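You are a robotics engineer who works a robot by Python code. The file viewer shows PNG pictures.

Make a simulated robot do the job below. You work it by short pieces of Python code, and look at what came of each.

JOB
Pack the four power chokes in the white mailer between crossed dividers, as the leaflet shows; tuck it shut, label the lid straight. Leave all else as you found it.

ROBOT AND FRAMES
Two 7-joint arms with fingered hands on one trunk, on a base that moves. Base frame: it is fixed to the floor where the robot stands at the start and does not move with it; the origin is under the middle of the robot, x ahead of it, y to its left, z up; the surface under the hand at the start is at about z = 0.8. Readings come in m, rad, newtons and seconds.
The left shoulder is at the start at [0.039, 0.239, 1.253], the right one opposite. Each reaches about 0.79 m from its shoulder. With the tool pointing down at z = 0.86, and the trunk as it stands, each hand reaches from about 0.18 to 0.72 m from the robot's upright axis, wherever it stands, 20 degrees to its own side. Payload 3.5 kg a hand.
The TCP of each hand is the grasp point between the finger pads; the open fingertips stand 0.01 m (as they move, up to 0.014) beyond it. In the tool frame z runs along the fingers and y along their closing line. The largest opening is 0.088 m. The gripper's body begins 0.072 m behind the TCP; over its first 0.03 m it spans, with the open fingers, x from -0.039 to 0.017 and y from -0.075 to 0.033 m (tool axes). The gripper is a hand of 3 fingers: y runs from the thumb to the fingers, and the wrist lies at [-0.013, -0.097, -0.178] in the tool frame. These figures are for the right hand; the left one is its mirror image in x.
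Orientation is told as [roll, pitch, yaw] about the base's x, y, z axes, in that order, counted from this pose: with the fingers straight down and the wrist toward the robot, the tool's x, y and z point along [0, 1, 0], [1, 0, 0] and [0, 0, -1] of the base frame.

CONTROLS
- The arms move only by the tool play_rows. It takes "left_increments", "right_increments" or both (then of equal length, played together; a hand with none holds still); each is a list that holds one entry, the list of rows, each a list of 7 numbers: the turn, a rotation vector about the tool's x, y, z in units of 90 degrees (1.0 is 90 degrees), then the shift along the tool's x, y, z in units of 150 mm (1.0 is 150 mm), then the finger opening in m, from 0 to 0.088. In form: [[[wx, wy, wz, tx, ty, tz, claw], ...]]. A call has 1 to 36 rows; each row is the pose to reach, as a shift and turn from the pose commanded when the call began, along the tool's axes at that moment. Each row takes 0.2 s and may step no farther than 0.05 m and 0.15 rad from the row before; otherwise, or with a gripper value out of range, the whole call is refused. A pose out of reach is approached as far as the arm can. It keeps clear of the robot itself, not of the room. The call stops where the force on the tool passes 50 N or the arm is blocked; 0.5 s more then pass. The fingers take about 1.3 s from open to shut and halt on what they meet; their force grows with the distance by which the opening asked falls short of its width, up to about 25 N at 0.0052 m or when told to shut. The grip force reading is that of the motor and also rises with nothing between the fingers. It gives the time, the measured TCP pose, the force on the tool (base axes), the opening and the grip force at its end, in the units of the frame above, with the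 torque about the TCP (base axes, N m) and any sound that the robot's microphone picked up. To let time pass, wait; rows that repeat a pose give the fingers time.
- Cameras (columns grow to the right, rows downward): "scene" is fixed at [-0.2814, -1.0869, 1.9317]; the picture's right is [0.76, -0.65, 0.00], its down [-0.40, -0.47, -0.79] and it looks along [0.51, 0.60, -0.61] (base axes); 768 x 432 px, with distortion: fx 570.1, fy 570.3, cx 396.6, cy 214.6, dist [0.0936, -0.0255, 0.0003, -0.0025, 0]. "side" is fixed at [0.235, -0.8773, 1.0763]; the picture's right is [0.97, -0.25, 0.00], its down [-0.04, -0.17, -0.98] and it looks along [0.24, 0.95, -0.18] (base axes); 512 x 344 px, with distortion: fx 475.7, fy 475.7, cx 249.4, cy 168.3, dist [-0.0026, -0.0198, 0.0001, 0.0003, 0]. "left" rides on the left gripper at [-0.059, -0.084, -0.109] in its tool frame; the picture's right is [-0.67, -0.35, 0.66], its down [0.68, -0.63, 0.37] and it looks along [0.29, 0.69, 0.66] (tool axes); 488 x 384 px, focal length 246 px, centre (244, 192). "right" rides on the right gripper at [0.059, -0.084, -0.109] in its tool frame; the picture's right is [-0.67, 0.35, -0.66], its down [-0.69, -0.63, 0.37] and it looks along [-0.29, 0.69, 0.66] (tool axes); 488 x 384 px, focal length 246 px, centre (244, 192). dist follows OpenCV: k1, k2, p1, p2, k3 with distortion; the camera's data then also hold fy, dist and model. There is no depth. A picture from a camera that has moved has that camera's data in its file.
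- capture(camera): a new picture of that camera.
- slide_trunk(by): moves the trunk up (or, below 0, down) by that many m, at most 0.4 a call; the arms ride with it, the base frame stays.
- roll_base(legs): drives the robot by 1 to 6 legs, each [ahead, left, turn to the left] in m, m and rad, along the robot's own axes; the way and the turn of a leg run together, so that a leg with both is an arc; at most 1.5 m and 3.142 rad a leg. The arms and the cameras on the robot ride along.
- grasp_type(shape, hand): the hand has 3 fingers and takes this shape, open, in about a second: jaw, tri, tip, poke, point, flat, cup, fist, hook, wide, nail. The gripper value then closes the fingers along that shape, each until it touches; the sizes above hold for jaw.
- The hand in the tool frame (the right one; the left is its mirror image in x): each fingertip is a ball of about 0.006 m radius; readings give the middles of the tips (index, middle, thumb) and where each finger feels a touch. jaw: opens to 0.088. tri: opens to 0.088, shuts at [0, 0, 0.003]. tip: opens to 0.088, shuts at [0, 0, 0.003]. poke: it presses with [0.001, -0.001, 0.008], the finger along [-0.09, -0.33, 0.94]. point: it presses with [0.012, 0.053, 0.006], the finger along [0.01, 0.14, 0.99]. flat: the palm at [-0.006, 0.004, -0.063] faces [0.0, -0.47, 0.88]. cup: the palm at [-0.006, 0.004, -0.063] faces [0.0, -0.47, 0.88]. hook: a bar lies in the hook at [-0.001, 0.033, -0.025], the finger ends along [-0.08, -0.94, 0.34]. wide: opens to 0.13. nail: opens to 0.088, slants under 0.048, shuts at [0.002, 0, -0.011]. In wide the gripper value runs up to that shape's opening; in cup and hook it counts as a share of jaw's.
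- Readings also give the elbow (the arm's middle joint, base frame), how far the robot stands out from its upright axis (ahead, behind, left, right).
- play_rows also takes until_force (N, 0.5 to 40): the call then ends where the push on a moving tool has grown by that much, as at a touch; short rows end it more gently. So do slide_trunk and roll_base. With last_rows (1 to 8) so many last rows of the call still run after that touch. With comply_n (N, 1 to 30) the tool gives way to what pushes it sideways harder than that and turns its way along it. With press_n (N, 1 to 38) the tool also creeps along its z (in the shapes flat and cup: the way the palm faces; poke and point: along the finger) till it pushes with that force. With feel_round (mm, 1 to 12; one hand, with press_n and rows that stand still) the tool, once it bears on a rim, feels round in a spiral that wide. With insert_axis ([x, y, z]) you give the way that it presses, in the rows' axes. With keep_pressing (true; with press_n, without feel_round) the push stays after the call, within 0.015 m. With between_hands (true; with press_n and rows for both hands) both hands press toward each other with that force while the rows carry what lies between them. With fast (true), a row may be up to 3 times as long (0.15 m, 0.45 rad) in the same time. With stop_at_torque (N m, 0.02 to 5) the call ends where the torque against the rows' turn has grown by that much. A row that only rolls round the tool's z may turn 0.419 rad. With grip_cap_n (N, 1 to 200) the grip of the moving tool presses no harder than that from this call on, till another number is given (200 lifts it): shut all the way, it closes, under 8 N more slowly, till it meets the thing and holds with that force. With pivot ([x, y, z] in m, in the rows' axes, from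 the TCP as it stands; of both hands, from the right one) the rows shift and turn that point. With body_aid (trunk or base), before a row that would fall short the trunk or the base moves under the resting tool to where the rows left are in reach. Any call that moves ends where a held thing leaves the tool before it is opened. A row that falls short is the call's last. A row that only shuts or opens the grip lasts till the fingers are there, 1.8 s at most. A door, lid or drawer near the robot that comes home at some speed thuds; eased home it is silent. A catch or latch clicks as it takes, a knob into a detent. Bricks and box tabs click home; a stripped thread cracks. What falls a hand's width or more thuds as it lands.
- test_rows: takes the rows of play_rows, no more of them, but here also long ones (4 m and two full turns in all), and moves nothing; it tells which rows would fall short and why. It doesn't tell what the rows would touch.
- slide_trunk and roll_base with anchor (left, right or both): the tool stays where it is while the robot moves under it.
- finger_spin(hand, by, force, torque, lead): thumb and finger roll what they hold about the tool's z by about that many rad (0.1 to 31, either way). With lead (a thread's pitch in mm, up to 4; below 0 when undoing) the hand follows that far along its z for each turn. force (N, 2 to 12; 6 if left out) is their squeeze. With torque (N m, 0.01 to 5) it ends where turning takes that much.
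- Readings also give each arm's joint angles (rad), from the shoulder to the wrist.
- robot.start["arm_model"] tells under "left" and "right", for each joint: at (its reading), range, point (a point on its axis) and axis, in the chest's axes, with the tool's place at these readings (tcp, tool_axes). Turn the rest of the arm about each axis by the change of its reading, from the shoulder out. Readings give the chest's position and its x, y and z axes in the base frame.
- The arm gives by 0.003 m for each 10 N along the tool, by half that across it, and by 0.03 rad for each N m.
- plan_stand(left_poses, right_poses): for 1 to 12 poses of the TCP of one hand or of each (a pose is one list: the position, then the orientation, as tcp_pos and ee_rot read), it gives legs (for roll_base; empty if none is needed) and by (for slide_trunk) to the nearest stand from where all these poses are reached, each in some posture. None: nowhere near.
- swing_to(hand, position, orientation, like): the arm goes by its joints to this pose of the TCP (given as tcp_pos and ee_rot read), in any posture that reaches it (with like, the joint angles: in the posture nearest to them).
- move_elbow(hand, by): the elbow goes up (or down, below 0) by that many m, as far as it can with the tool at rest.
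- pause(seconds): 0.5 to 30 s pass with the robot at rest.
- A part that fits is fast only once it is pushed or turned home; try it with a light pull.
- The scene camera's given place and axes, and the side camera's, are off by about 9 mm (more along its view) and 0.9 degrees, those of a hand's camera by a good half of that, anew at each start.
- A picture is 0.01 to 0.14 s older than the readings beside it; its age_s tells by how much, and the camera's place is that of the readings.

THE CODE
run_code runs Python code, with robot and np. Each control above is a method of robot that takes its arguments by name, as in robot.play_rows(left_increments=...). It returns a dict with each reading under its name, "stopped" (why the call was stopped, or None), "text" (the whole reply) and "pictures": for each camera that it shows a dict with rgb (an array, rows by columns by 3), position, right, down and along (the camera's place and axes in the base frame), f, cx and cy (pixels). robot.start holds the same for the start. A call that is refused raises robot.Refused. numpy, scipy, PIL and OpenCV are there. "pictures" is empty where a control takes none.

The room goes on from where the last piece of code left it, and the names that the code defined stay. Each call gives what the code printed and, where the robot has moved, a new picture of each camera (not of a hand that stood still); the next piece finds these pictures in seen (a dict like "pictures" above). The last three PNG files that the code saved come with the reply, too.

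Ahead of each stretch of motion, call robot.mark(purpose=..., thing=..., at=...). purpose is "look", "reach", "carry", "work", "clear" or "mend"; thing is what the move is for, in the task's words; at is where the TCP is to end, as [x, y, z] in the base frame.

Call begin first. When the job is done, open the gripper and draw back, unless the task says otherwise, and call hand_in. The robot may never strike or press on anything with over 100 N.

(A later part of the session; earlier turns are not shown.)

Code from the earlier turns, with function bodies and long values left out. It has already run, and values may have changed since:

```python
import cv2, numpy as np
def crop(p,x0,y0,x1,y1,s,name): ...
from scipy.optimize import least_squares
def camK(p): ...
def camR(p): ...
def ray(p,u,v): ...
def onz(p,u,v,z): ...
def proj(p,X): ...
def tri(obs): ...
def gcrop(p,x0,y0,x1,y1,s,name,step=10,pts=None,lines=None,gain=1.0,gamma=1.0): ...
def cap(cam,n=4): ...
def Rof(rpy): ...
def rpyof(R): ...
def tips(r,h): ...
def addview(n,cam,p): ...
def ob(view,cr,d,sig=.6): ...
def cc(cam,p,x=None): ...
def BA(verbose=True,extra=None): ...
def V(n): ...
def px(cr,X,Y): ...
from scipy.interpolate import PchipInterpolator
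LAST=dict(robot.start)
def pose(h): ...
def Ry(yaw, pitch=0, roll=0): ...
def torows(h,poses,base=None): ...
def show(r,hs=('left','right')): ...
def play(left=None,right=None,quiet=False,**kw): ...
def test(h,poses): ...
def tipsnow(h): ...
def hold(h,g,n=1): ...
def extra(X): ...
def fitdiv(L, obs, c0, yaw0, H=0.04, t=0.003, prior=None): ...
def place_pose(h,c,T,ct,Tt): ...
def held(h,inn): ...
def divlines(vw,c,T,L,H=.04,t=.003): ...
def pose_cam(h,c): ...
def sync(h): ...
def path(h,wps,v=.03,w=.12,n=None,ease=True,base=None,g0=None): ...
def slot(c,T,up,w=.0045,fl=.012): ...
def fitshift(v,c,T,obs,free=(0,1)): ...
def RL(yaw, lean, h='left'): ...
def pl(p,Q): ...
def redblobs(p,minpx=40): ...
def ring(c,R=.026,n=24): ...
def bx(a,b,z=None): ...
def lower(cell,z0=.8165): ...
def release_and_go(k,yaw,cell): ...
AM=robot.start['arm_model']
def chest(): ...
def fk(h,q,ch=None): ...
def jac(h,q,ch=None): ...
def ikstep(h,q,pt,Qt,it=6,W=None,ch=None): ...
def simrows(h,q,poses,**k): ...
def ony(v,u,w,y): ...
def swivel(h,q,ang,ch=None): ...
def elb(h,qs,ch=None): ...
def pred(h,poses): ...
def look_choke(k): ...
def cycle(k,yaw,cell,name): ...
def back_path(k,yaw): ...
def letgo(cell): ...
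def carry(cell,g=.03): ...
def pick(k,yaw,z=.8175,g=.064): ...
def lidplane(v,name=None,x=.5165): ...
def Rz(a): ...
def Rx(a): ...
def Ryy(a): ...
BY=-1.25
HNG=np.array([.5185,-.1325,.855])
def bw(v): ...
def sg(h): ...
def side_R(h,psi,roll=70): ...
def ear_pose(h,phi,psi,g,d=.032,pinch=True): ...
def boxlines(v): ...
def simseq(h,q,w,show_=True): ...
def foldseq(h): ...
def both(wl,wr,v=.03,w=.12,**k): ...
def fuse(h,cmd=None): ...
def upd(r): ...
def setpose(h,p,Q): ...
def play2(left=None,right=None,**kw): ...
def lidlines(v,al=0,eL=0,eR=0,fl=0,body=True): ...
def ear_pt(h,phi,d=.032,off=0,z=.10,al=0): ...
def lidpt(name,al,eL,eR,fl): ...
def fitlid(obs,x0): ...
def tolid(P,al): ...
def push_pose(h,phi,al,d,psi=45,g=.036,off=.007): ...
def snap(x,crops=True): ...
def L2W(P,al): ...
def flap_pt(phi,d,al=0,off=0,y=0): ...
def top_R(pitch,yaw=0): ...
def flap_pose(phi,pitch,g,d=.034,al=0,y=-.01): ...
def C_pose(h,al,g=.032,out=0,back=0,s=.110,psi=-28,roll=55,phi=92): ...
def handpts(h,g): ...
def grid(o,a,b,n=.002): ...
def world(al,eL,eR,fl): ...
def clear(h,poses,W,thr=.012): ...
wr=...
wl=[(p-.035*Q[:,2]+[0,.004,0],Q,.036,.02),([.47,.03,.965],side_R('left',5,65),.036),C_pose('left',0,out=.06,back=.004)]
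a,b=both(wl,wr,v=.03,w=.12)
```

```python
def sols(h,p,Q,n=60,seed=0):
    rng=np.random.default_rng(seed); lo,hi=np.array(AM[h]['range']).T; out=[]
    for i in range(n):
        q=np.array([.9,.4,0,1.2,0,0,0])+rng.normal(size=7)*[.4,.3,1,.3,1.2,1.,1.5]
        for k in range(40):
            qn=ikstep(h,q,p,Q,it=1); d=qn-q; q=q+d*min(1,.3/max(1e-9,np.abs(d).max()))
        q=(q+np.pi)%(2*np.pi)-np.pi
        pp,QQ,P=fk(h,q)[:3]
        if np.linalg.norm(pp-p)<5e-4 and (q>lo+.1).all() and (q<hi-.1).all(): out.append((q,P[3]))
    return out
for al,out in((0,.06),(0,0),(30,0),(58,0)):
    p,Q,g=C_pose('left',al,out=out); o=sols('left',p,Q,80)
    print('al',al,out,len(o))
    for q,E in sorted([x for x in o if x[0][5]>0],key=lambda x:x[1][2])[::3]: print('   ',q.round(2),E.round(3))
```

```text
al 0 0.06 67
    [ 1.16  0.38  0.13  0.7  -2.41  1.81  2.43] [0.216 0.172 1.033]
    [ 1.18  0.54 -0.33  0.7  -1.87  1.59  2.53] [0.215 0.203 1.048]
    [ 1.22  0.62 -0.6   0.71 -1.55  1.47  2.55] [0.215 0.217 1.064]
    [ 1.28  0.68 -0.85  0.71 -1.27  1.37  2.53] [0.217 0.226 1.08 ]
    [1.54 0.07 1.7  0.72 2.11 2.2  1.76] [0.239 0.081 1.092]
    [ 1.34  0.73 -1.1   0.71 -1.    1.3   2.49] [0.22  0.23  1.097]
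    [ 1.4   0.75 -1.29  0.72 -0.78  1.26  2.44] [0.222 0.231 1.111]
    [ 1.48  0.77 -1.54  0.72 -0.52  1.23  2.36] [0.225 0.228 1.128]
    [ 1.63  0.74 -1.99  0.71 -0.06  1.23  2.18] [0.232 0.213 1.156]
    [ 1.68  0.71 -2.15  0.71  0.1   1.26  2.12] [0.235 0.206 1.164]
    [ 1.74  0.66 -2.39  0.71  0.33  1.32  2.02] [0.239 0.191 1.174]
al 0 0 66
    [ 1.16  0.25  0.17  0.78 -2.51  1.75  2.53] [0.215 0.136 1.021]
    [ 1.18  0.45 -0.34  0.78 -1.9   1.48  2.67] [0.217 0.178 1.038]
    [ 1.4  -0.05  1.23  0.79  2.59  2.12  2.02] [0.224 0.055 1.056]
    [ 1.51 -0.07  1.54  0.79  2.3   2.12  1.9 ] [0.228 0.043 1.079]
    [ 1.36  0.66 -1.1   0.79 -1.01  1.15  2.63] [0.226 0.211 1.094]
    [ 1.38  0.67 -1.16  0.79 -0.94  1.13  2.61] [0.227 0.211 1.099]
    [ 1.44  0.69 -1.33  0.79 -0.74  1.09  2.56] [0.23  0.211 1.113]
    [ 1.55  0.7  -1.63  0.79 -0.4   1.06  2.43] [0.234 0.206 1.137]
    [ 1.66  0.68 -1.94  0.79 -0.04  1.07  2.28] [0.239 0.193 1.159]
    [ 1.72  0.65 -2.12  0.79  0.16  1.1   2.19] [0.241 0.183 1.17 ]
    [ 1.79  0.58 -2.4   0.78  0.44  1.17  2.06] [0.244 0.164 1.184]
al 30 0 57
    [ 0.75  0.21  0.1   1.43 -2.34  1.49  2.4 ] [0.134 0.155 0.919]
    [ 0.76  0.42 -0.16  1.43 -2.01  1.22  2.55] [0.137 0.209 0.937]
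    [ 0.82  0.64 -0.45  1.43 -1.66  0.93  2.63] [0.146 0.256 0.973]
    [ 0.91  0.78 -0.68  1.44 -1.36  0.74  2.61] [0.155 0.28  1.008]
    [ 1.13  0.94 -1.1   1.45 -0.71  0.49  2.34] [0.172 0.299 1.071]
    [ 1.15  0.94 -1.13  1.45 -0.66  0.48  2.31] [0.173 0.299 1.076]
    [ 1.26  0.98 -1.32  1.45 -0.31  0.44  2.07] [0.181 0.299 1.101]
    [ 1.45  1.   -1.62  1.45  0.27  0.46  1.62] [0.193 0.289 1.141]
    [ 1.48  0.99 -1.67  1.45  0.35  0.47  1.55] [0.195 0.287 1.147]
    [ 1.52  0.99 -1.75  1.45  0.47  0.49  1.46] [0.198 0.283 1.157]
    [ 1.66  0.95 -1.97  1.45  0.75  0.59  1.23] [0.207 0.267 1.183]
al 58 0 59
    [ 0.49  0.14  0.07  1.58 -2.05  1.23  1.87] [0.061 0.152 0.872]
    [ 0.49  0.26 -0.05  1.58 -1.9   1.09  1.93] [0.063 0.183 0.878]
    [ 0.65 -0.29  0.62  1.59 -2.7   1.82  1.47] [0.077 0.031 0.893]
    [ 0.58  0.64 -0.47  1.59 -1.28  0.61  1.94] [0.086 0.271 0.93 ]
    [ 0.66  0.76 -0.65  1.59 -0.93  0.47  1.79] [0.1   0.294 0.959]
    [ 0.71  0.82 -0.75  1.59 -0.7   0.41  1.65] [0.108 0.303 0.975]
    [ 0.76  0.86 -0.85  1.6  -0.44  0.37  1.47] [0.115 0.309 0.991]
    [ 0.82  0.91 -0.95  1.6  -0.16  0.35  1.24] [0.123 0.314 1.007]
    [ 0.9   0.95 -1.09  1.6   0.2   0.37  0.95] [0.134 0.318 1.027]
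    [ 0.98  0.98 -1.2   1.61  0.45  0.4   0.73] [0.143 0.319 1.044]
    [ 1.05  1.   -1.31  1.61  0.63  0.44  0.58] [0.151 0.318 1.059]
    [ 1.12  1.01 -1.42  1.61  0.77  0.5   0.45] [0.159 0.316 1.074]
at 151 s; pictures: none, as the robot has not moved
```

```python
def solve(h,q,p,Q,n=40):
    q=np.array(q,float)
    for k in range(n):
        d=ikstep(h,q,p,Q,it=1)-q; q=q+d*min(1,.2/max(1e-9,np.abs(d).max()))
    return q
def jpath(h,qs,N,g):
    qs=np.array(qs); s=np.r_[0,np.cumsum(np.linalg.norm(np.diff(qs,axis=0),axis=1))]; f=PchipInterpolator(s/s[-1],qs)
    t=np.arange(1,N+1)/N; a=min(.25,2.5/N); t=np.where(t<a,t*t/(2*a),np.where(t>1-a,1-a-(1-t)**2/(2*a),t-a/2))/(1-a)
    return [(*fk(h,f(x))[:2],g) for x in t],f(t)
h='left'; q0=np.array(LAST['left_joint angles']); print('fk err',(fk(h,q0)[0]-pose(h)[0]).round(4))
q1=solve(h,q0,wl[0][0],wl[0][1]); 
for seed in ([1.16,0.38,0.13,0.7,-2.41,1.81,2.43],[1.18,0.54,-0.33,0.7,-1.87,1.59,2.53],[1.28,0.68,-0.85,0.71,-1.27,1.37,2.53]):
    p,Q,g=C_pose(h,0,out=.06,back=.004); q2=solve(h,seed,p,Q); print('q2',q2.round(2))
    P,qq=jpath(h,[q1,q2],20,.032); o=simrows(h,q1,P,it=3)
    for i in range(1,20,3): print('  ',P[i][0].round(3),np.degrees(rpyof(P[i][1])).round(0),o[i].round(2),elb(h,o[i:i+1])[0].round(3))
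    clear(h,P,world(0,50,50,0))
    simseq(h,o[-1],[C_pose(h,al) for al in (0,20,40,58)])
```

```text
fk err [-0.0022  0.0015  0.002 ]
q2 [ 1.19  0.38  0.13  0.65 -2.41  1.8   2.4 ]
   [ 0.472 -0.002  0.985] [-82.  -5.  44.] [ 0.47  0.39 -0.37  1.92 -0.09 -0.85  2.37] [0.059 0.211 0.884]
   [0.52  0.01  1.051] [-92. -23.  43.] [ 0.6   0.39 -0.28  1.7  -0.5  -0.38  2.39] [0.096 0.206 0.903]
   [0.545 0.    1.079] [-90. -40.  33.] [ 0.73  0.39 -0.2   1.47 -0.79  0.08  2.27] [0.13  0.202 0.928]
   [ 0.561 -0.013  1.063] [-72. -46.   9.] [ 0.89  0.53 -0.33  1.24 -0.86  0.41  2.2 ] [0.164 0.226 0.975]
   [ 0.562 -0.012  1.019] [-54. -36. -14.] [ 1.07  0.67 -0.6   1.02 -0.94  0.71  2.29] [0.192 0.242 1.031]
   [0.54  0.003 0.978] [-51. -14. -25.] [ 1.25  0.71 -0.88  0.79 -1.04  1.08  2.41] [0.212 0.234 1.075]
   [0.516 0.012 0.966] [-55.   0. -29.] [ 1.33  0.69 -1.02  0.66 -1.09  1.35  2.48] [0.222 0.222 1.093]
left {}
   [ 1.33  0.65 -1.02  0.79 -1.1   1.18  2.65] elbow [0.225 0.209 1.087] wrist [0.5   0.133 1.058]
   [ 1.1   0.82 -0.9   1.3  -1.13  0.77  2.65] elbow [0.183 0.275 1.054] wrist [0.432 0.134 1.037]
   [ 0.86  0.84 -0.76  1.54 -1.14  0.53  2.39] elbow [0.139 0.298 1.006] wrist [0.376 0.135 0.995]
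   [ 0.62  0.7  -0.56  1.59 -1.12  0.54  1.89] elbow [0.093 0.283 0.944] wrist [0.34  0.136 0.942]
q2 [ 1.21  0.53 -0.33  0.65 -1.86  1.59  2.5 ]
   [ 0.468 -0.01   0.978] [-81.  -4.  43.] [ 0.47  0.39 -0.39  1.92 -0.06 -0.86  2.37] [0.059 0.211 0.884]
   [ 0.511 -0.02   1.021] [-89. -18.  38.] [ 0.6   0.4  -0.36  1.7  -0.36 -0.42  2.36] [0.094 0.208 0.903]
   [ 0.533 -0.04   1.04 ] [-87. -31.  26.] [ 0.74  0.44 -0.37  1.47 -0.55  0.01  2.27] [0.13  0.211 0.931]
   [ 0.542 -0.054  1.029] [-75. -37.   5.] [ 0.91  0.56 -0.52  1.24 -0.62  0.37  2.22] [0.167 0.228 0.98 ]
   [ 0.542 -0.047  0.999] [-60. -30. -15.] [ 1.11  0.67 -0.78  1.02 -0.7   0.7   2.27] [0.196 0.238 1.037]
   [ 0.529 -0.014  0.972] [-54. -13. -26.] [ 1.29  0.72 -1.05  0.79 -0.83  1.06  2.38] [0.216 0.231 1.084]
   [0.516 0.012 0.966] [-55.   0. -29.] [ 1.38  0.72 -1.19  0.66 -0.91  1.31  2.44] [0.224 0.223 1.104]
left {('index', 'earleft'): (0.011, 1), ('thumb', 'flap'): (-0.0077, 9), ('thumb', 'lid'): (-0.0052, 12), ('thumb', 'earleft'): (-0.0045, 13)}
   [ 1.39  0.68 -1.19  0.79 -0.91  1.13  2.6 ] elbow [0.227 0.211 1.101] wrist [0.5   0.133 1.058]
   [ 1.18  0.87 -1.06  1.3  -0.9   0.69  2.56] elbow [0.188 0.28  1.076] wrist [0.432 0.134 1.037]
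   [ 0.92  0.89 -0.88  1.54 -0.92  0.45  2.28] elbow [0.146 0.305 1.026] wrist [0.376 0.135 0.995]
   [ 0.65  0.75 -0.64  1.59 -0.96  0.48  1.81] elbow [0.099 0.292 0.957] wrist [0.34  0.136 0.942]
q2 [ 1.29  0.66 -0.85  0.66 -1.27  1.39  2.5 ]
   [ 0.465 -0.019  0.972] [-80.  -3.  41.] [ 0.47  0.39 -0.41  1.92 -0.03 -0.87  2.36] [0.059 0.211 0.884]
   [ 0.497 -0.056  0.991] [-85. -13.  32.] [ 0.61  0.42 -0.46  1.7  -0.21 -0.46  2.32] [0.097 0.21  0.905]
   [ 0.513 -0.087  0.996] [-83. -23.  18.] [ 0.76  0.48 -0.56  1.47 -0.31 -0.06  2.24] [0.135 0.217 0.938]
   [ 0.519 -0.097  0.984] [-74. -27.  -0.] [ 0.96  0.59 -0.76  1.25 -0.36  0.31  2.21] [0.174 0.229 0.99 ]
   [ 0.521 -0.078  0.966] [-63. -22. -17.] [ 1.17  0.68 -1.02  1.02 -0.45  0.67  2.26] [0.203 0.232 1.046]
   [ 0.519 -0.027  0.959] [-57.  -9. -27.] [ 1.35  0.72 -1.27  0.8  -0.6   1.04  2.34] [0.22  0.227 1.094]
   [0.516 0.012 0.966] [-55.   0. -29.] [ 1.44  0.73 -1.39  0.66 -0.69  1.27  2.39] [0.226 0.223 1.117]
left {('middle', 'earleft'): (-0.0063, 4), ('index', 'earleft'): (-0.0056, 2), ('middle', 'lid'): (-0.0053, 4), ('index', 'lid'): (-0.0057, 5), ('middle', 'flap'): (0.0059, 5), ('index', 'flap'): (-0.0077, 5), ('palm', 'earleft'): (-0.0039, 8), ('thumb', 'earleft'): (-0.0135, 11), ('palm', 'lid'): (0.0047, 10), ('palm', 'flap'): (0.0071, 10), ('thumb', 'lid'): (0.0069, 13)}
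   [ 1.46  0.7  -1.39  0.79 -0.67  1.08  2.53] elbow [0.23  0.211 1.118] wrist [0.5   0.133 1.058]
   [ 1.28  0.91 -1.24  1.3  -0.64  0.62  2.43] elbow [0.193 0.281 1.099] wrist [0.433 0.134 1.037]
   [ 1.    0.94 -1.01  1.54 -0.66  0.39  2.12] elbow [0.152 0.309 1.045] wrist [0.376 0.135 0.995]
   [ 0.7   0.81 -0.73  1.59 -0.74  0.42  1.68] elbow [0.106 0.301 0.972] wrist [0.34  0.136 0.942]
at 151 s; pictures: none, as the robot has not moved
```

```python
def rp(r,p,y): return Rof(np.radians([r,p,y]))
wl=[(wl[0][0],wl[0][1],.036,.02),(np.array([.495,.018,1.015]),rp(-88,-22,42),.032),(np.array([.53,.018,1.035]),rp(-72,-44,10),.032),(np.array([.53,.016,1.0]),rp(-54,-32,-17),.032),C_pose('left',0,out=.06,back=.004)]
a,b=both(wl,wr,v=.03,w=.12); print(len(a))
o=simrows('left',LAST['left_joint angles'],a,it=3); print(o[::3].round(2)); print(o[-1].round(2)); pred('left',a)
W=world(0,50,50,0); clear('left',a,W); clear('right',b,W)
def hh(a,b):
    m=[]
    for (p,Q,g),(p2,Q2,g2) in zip(a,b):
        P,r,N=handpts('left',g); P2,r2,N2=handpts('right',g2); D=np.linalg.norm((p+P@Q.T)[:,None]-(p2+P2@Q2.T)[None],axis=2)-r[:,None]-r2[None]; i,j=np.unravel_index(D.argmin(),D.shape); m.append((round(D.min(),3),N[i],N2[j]))
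    print('hand-hand',min(m))
hh(a,b)
r=robot.test_rows(left_increments=[torows('left',a)],right_increments=[torows('right',b)]); print(r['text'])
```

```text
22
[[ 0.5   0.31 -0.42  1.88 -0.04 -0.95  2.38]
 [ 0.43  0.41 -0.39  1.97 -0.07 -0.85  2.36]
 [ 0.5   0.43 -0.31  1.77 -0.47 -0.38  2.35]
 [ 0.67  0.6  -0.36  1.54 -0.57  0.05  2.26]
 [ 0.84  0.74 -0.49  1.34 -0.67  0.43  2.2 ]
 [ 1.06  0.83 -0.77  1.11 -0.77  0.76  2.28]
 [ 1.27  0.8  -1.03  0.88 -0.87  1.06  2.44]
 [ 1.37  0.71 -1.16  0.66 -0.94  1.31  2.45]]
[ 1.37  0.71 -1.16  0.66 -0.94  1.31  2.45]
pred elbow y 0.188 0.285 z min 0.879 end [0.2234 0.223  1.1018] margin [1.58 0.71 1.41 0.53 1.92 1.55 0.54]
left {('middle', 'earleft'): (-0.0069, 0), ('index', 'earleft'): (-0.0072, 0)}
right {('middle', 'earright'): (-0.0063, 0), ('index', 'earright'): (-0.0065, 0)}
hand-hand (np.float64(0.145), 'thumb', 'thumb')
every row is in reach
left fingertips at the last pose, as now bent (base frame): [[0.534, -0.006, 0.968], [0.538, 0.001, 0.956], [0.492, 0.021, 0.964]]
right fingertips at the last pose, as now bent (base frame): [[0.54, -0.138, 1.081], [0.539, -0.152, 1.081], [0.491, -0.142, 1.074]]
at 151 s; pictures: scene, side
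```

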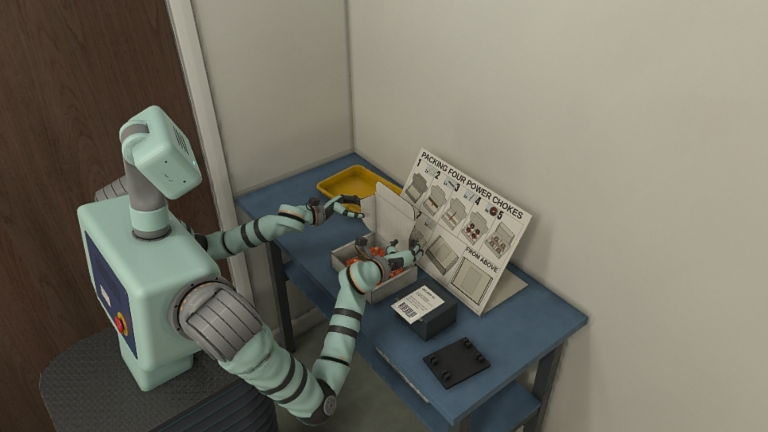

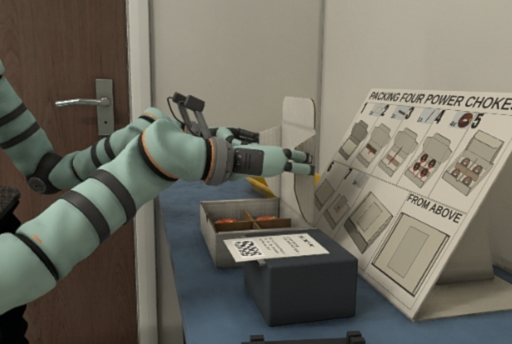

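```python
robot.mark(purpose='reach',thing='tuck flap of the mailer lid',at=[float(x) for x in wr[-1][0]])
r=play2(left=a,right=b)
print(LAST['left_joint angles'],LAST['right_joint angles'],LAST['left_elbow'],LAST['right_elbow'],LAST['chest position'] if 'chest position' in LAST else '')
S={c:cap(c) for c in ['left','right','side']}
gcrop(S['left'],60,60,488,384,3,'a.png',step=20,lines=lidlines(cc('left',S['left']),0,55,55,0))
gcrop(S['right'],0,60,428,384,3,'b.png',step=20,lines=lidlines(cc('right',S['right']),0,55,55,0))
gcrop(S['side'],190,40,350,280,5,'c.png',lines=lidlines(cc('side',S['side']),0,55,55,0))
```

```text
t 156.1 stopped: None
left [0.516  0.0103 0.9668] [-55.3   0.2 -29.4] F [-0.4, 0.7, -0.1] T [0.02, 0.0, -0.01] w 0.0318 gf 0.0 q [1.375, 0.733, -1.176, 0.693, -0.913, 1.299, 2.461]
right [ 0.5153 -0.1422  1.0806] [ 0.1 -9.9 -1.3] F [0.2, 0.4, 0.2] T [0.01, -0.01, -0.01] w 0.0262 gf 0.0 q [1.468, 0.384, -0.656, 1.368, 1.136, -1.984, 1.555]
left joints allow a turn about the tool's z of: [0.175, -0.349] | right joints allow a turn about the tool's z of: [1.222, -1.745] | stops so far: 1
[1.375, 0.733, -1.176, 0.693, -0.913, 1.299, 2.461] [1.468, 0.384, -0.656, 1.368, 1.136, -1.984, 1.555] [0.2165, 0.2259, 1.1063] [0.2416, -0.3681, 1.1122] [-0.1115, -0.1205, 1.1474]
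at 156 s; pictures: scene, right, left, side, a.png, b.png, c.png
```

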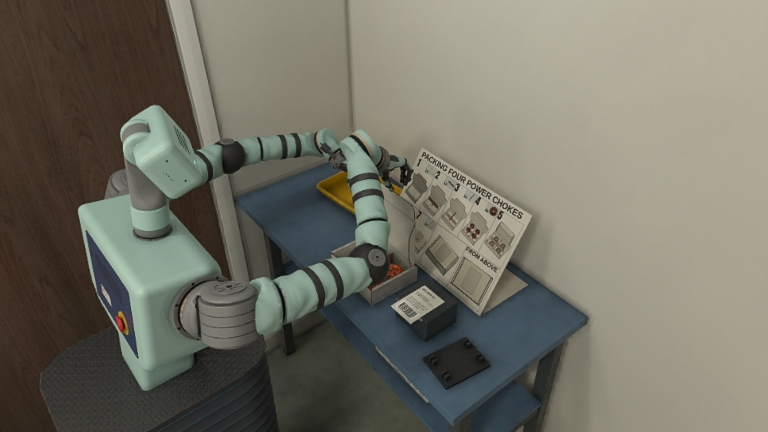

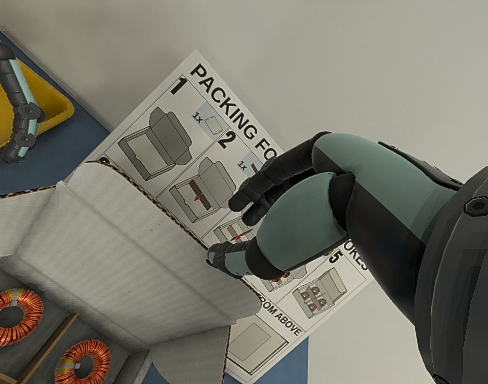

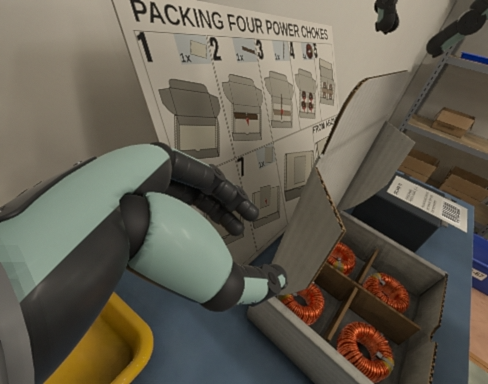

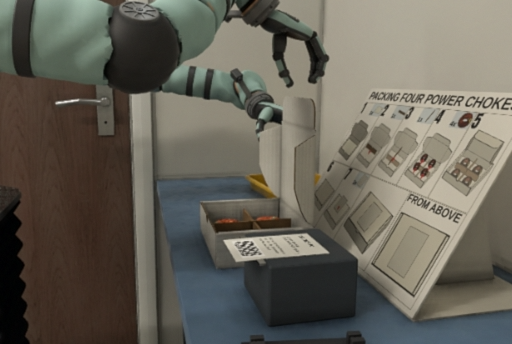

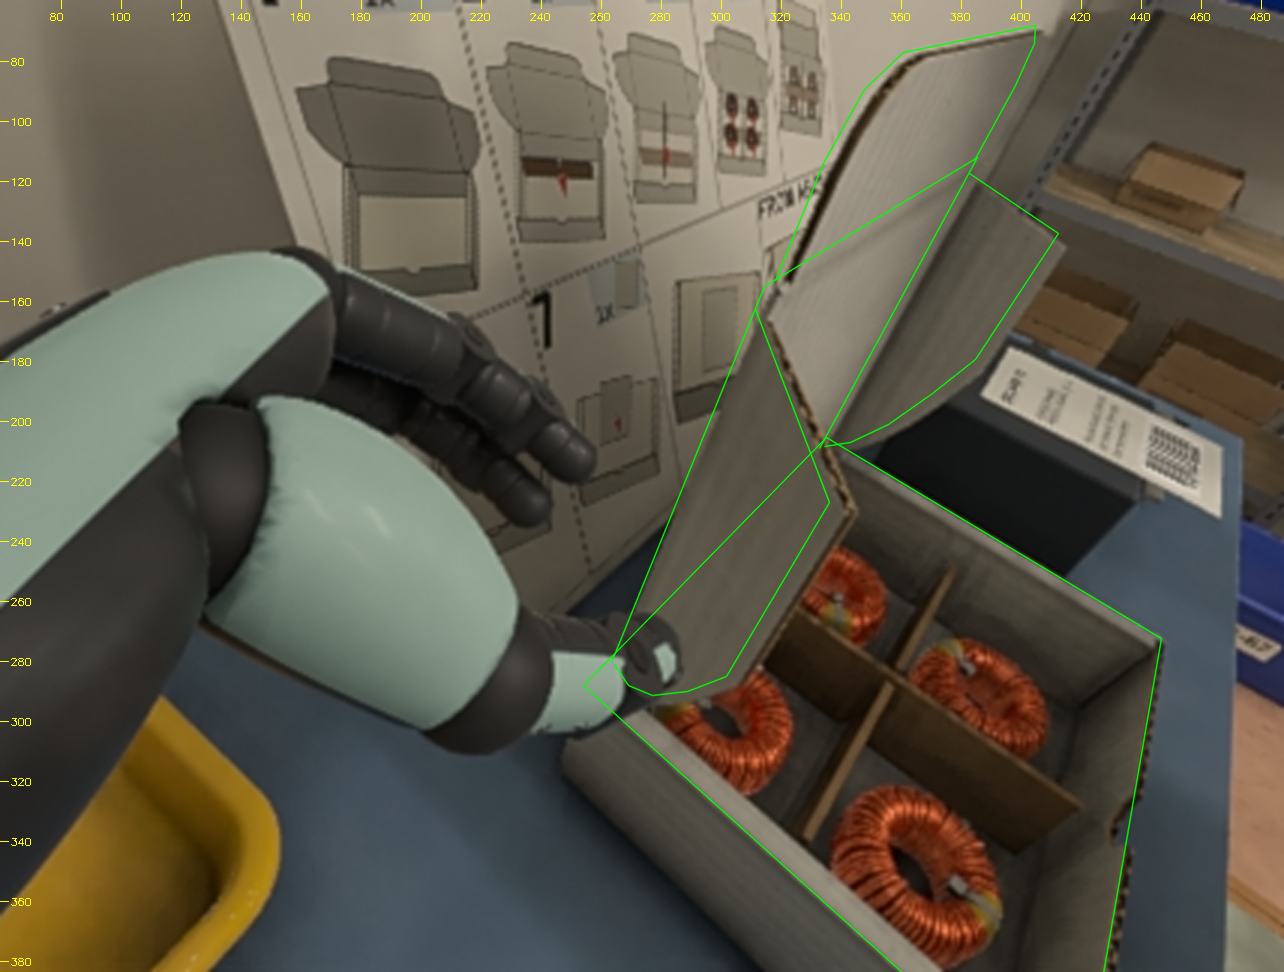

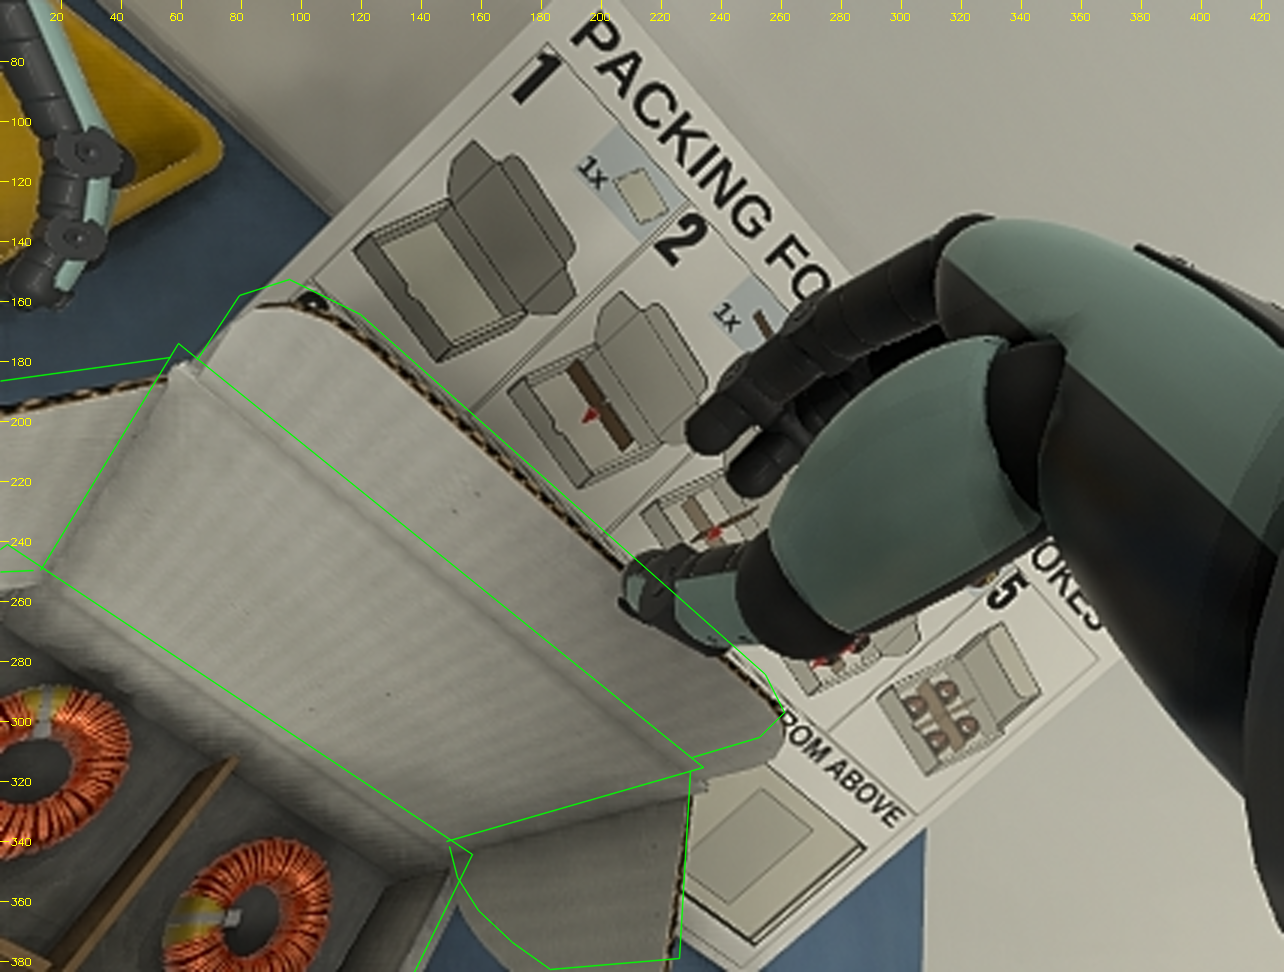

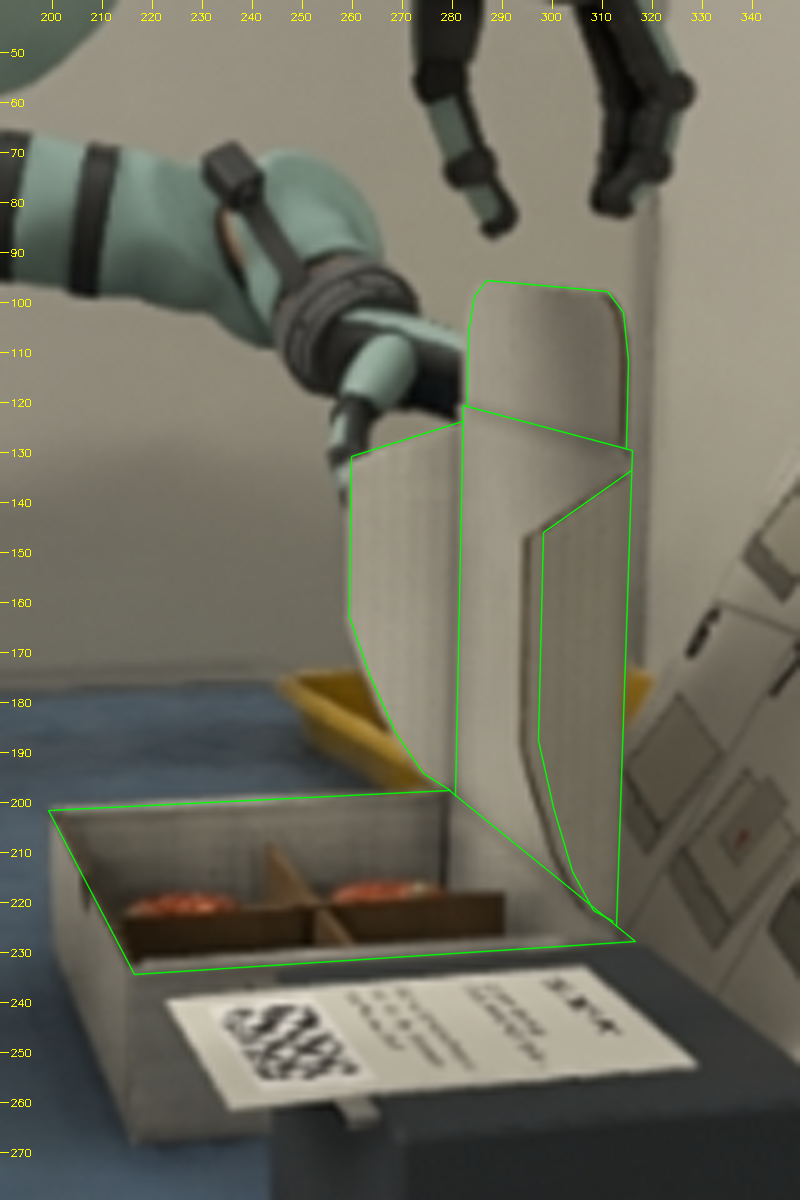

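```python
gcrop(S['left'],295,60,425,240,7,'a.png',step=10)
gcrop(S['right'],0,140,140,260,8,'b.png',step=10)
gcrop(S['right'],140,264,280,384,8,'c.png',step=10)
S5=S
```

```text
at 156 s; pictures: a.png, b.png, c.png
```

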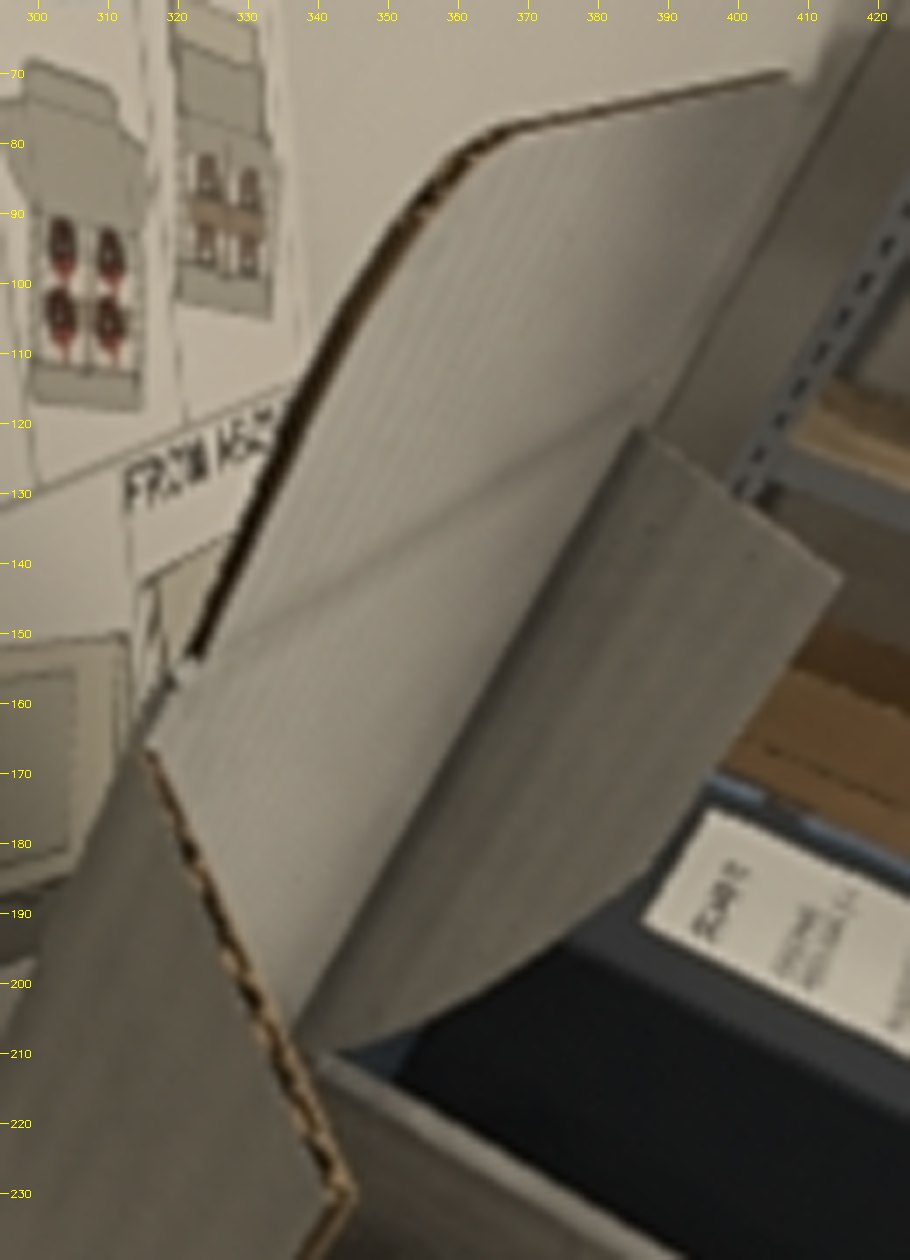

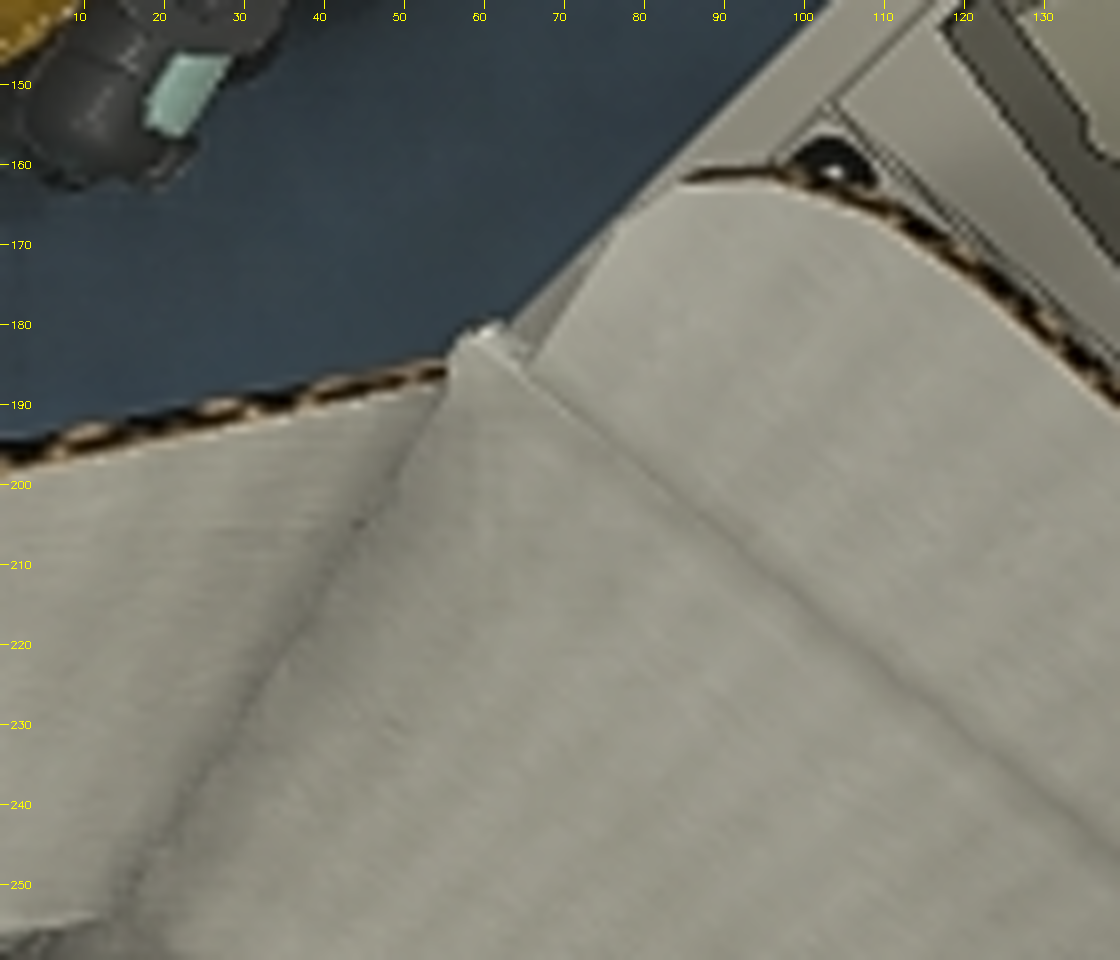

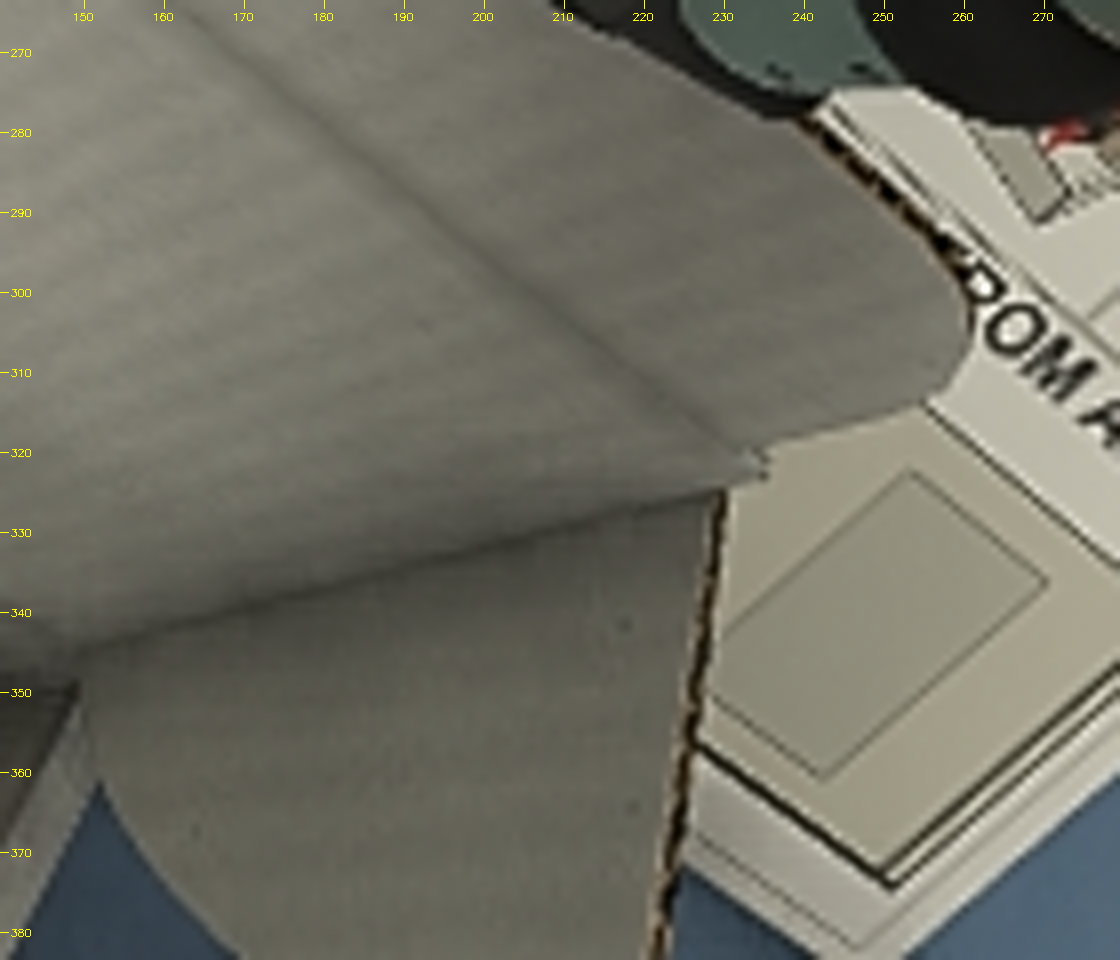

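```python
vl=cc('left',S5['left']); vr=cc('right',S5['right'])
def tri2(*obs):
    f=lambda P:np.concatenate([proj(v,P)[0]-uv for v,uv in obs]); s=least_squares(f,HNG+[0,0,.1]); return s.x,s.fun.round(1)
for n,a_,b_ in [('earrootL',(316.3,167),(55.5,186)),('flaprootL',(322.5,153.5),(66,184)),('earrootR',(386,120.5),(229.5,324.5)),('cornerR',(387.5,114),(235,322.5))]:
    P,res=tri2((vl,a_),(vr,b_)); print(n,P.round(4),(Rz(-BY)@(P-HNG)).round(4),res)
x=fitlid([(vl,'earrootL',(316.3,167)),(vr,'earrootL',(55.5,186)),(vl,'earrootR',(386,120.5)),(vr,'earrootR',(229.5,324.5)),(vl,'eartipL',(344.3,230)),(vl,'eartipR',(415,142))],[0,60,60,0])
```

```text
earrootL [ 0.5172 -0.0487  0.9963] [-0.0032  0.0837  0.1413] [-0.1 -0.2 -0.1  0.2]
flaprootL [ 0.5179 -0.0531  1.0048] [-0.0023  0.0793  0.1498] [ 0.  0.  0. -0.]
earrootR [ 0.5124 -0.224   0.996 ] [-0.0041 -0.0916  0.141 ] [-0.1 -0.1 -0.1  0.1]
cornerR [ 0.5137 -0.2247  1.0023] [-0.0028 -0.0923  0.1473] [ 0.4  0.6  0.3 -0.4]
lid,earL,earR,flap [ 1.5 60.1 62.7  0. ] res [-0.6 -0.7 -5.  -4.7  0.4 -1.9  0.3 -2.   0.1  0.8  1.1 -0.8]
at 156 s; pictures: none, as the robot has not moved
```

```python
DX=np.array([-.002,0,-.001])
def fp(phi,pitch,g,**k):
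    p,Q,g=flap_pose(phi,pitch,g,**k); return p+DX,Q,g
p,Q,g=fp(0,-10,.026)
robot.mark(purpose='reach',thing='tuck flap of the mailer lid',at=[float(x) for x in p])
b=path('right',[(p,Q,g)],v=.012)+[(p,Q,0.)]*2
r=play2(right=b,grip_cap_n=20)
print(r['text'][:900])
S=snap((1,60,62,0))
```

```text
t 158.9 stopped: None
right [ 0.5162 -0.1427  1.0403] [ -0.3 -10.1  -1.3] F [-0.4, 0.7, -0.4] T [-0.01, 0.01, -0.07] w 0.0 gf 20.0 q [1.396, 0.38, -0.696, 1.391, 1.054, -1.911, 1.548]
left_mean force: [0.35, -0.09, 0.16] | right_mean force: [0.04, -0.11, 0.4] | right_touch: [[0.0058, 0.0, 0.0032], [-0.0085, -0.0001, 0.0024], [-0.0009, -0.0032, 0.0029]] | right joints allow a turn about the tool's z of: [1.222, -1.745] | stops so far: 1
time_s: 158.9
left_tcp_pos: [0.5163, 0.01, 0.9667]
left_ee_rot: [-0.965, 0.004, -0.513]
left_ft_force: [0.2, 0.3, 0.2]
left_mean force: [0.35, -0.09, 0.16]
left_wrist_torque: [0.0, 0.0, -0.01]
left_grip_width: 0.0318
left_finger_force: 0.1
left_shape: jaw
left_fingertips: [[-0.0044, 0.0222, 0.0024], [0.0094, 0.023, 0.0042], [0.0003, -0.0219, 0.0029]]
left_joint angles: [1.375, 0.733, -1.176, 0.693, -0.913, 1.299, 2.459]
left_elbow: [0.2221, 0.2254, 1.1042]
right_tcp_pos: [0.5162, -0.1427, 1.0403]
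right_ee_rot: [-0.005, -0.177, -0.022]
right_ft_force: [-0.4, 0.7, -0.4]
right_mean force: [0.04, -0.11, 0.4]
right_wrist_torque: [-0.01, 0.01, -0.07]
right_grip_width: 0.0
right_finger_force: 20.0
right_shape: jaw
right_fingertips: [[0.0059, 0.0026, 0.0027], [-0.0087, 0.0029, 0.003], [0.0001, -0.0072, 0.0023]]
right_touch: [[0.0058, 0.0, 0.0032], [-0.0085, -0.0001, 0.0024], [-0.0009, -0.0032, 0
at 159 s; pictures: scene, right, side, a.png, b.png, c.png
```

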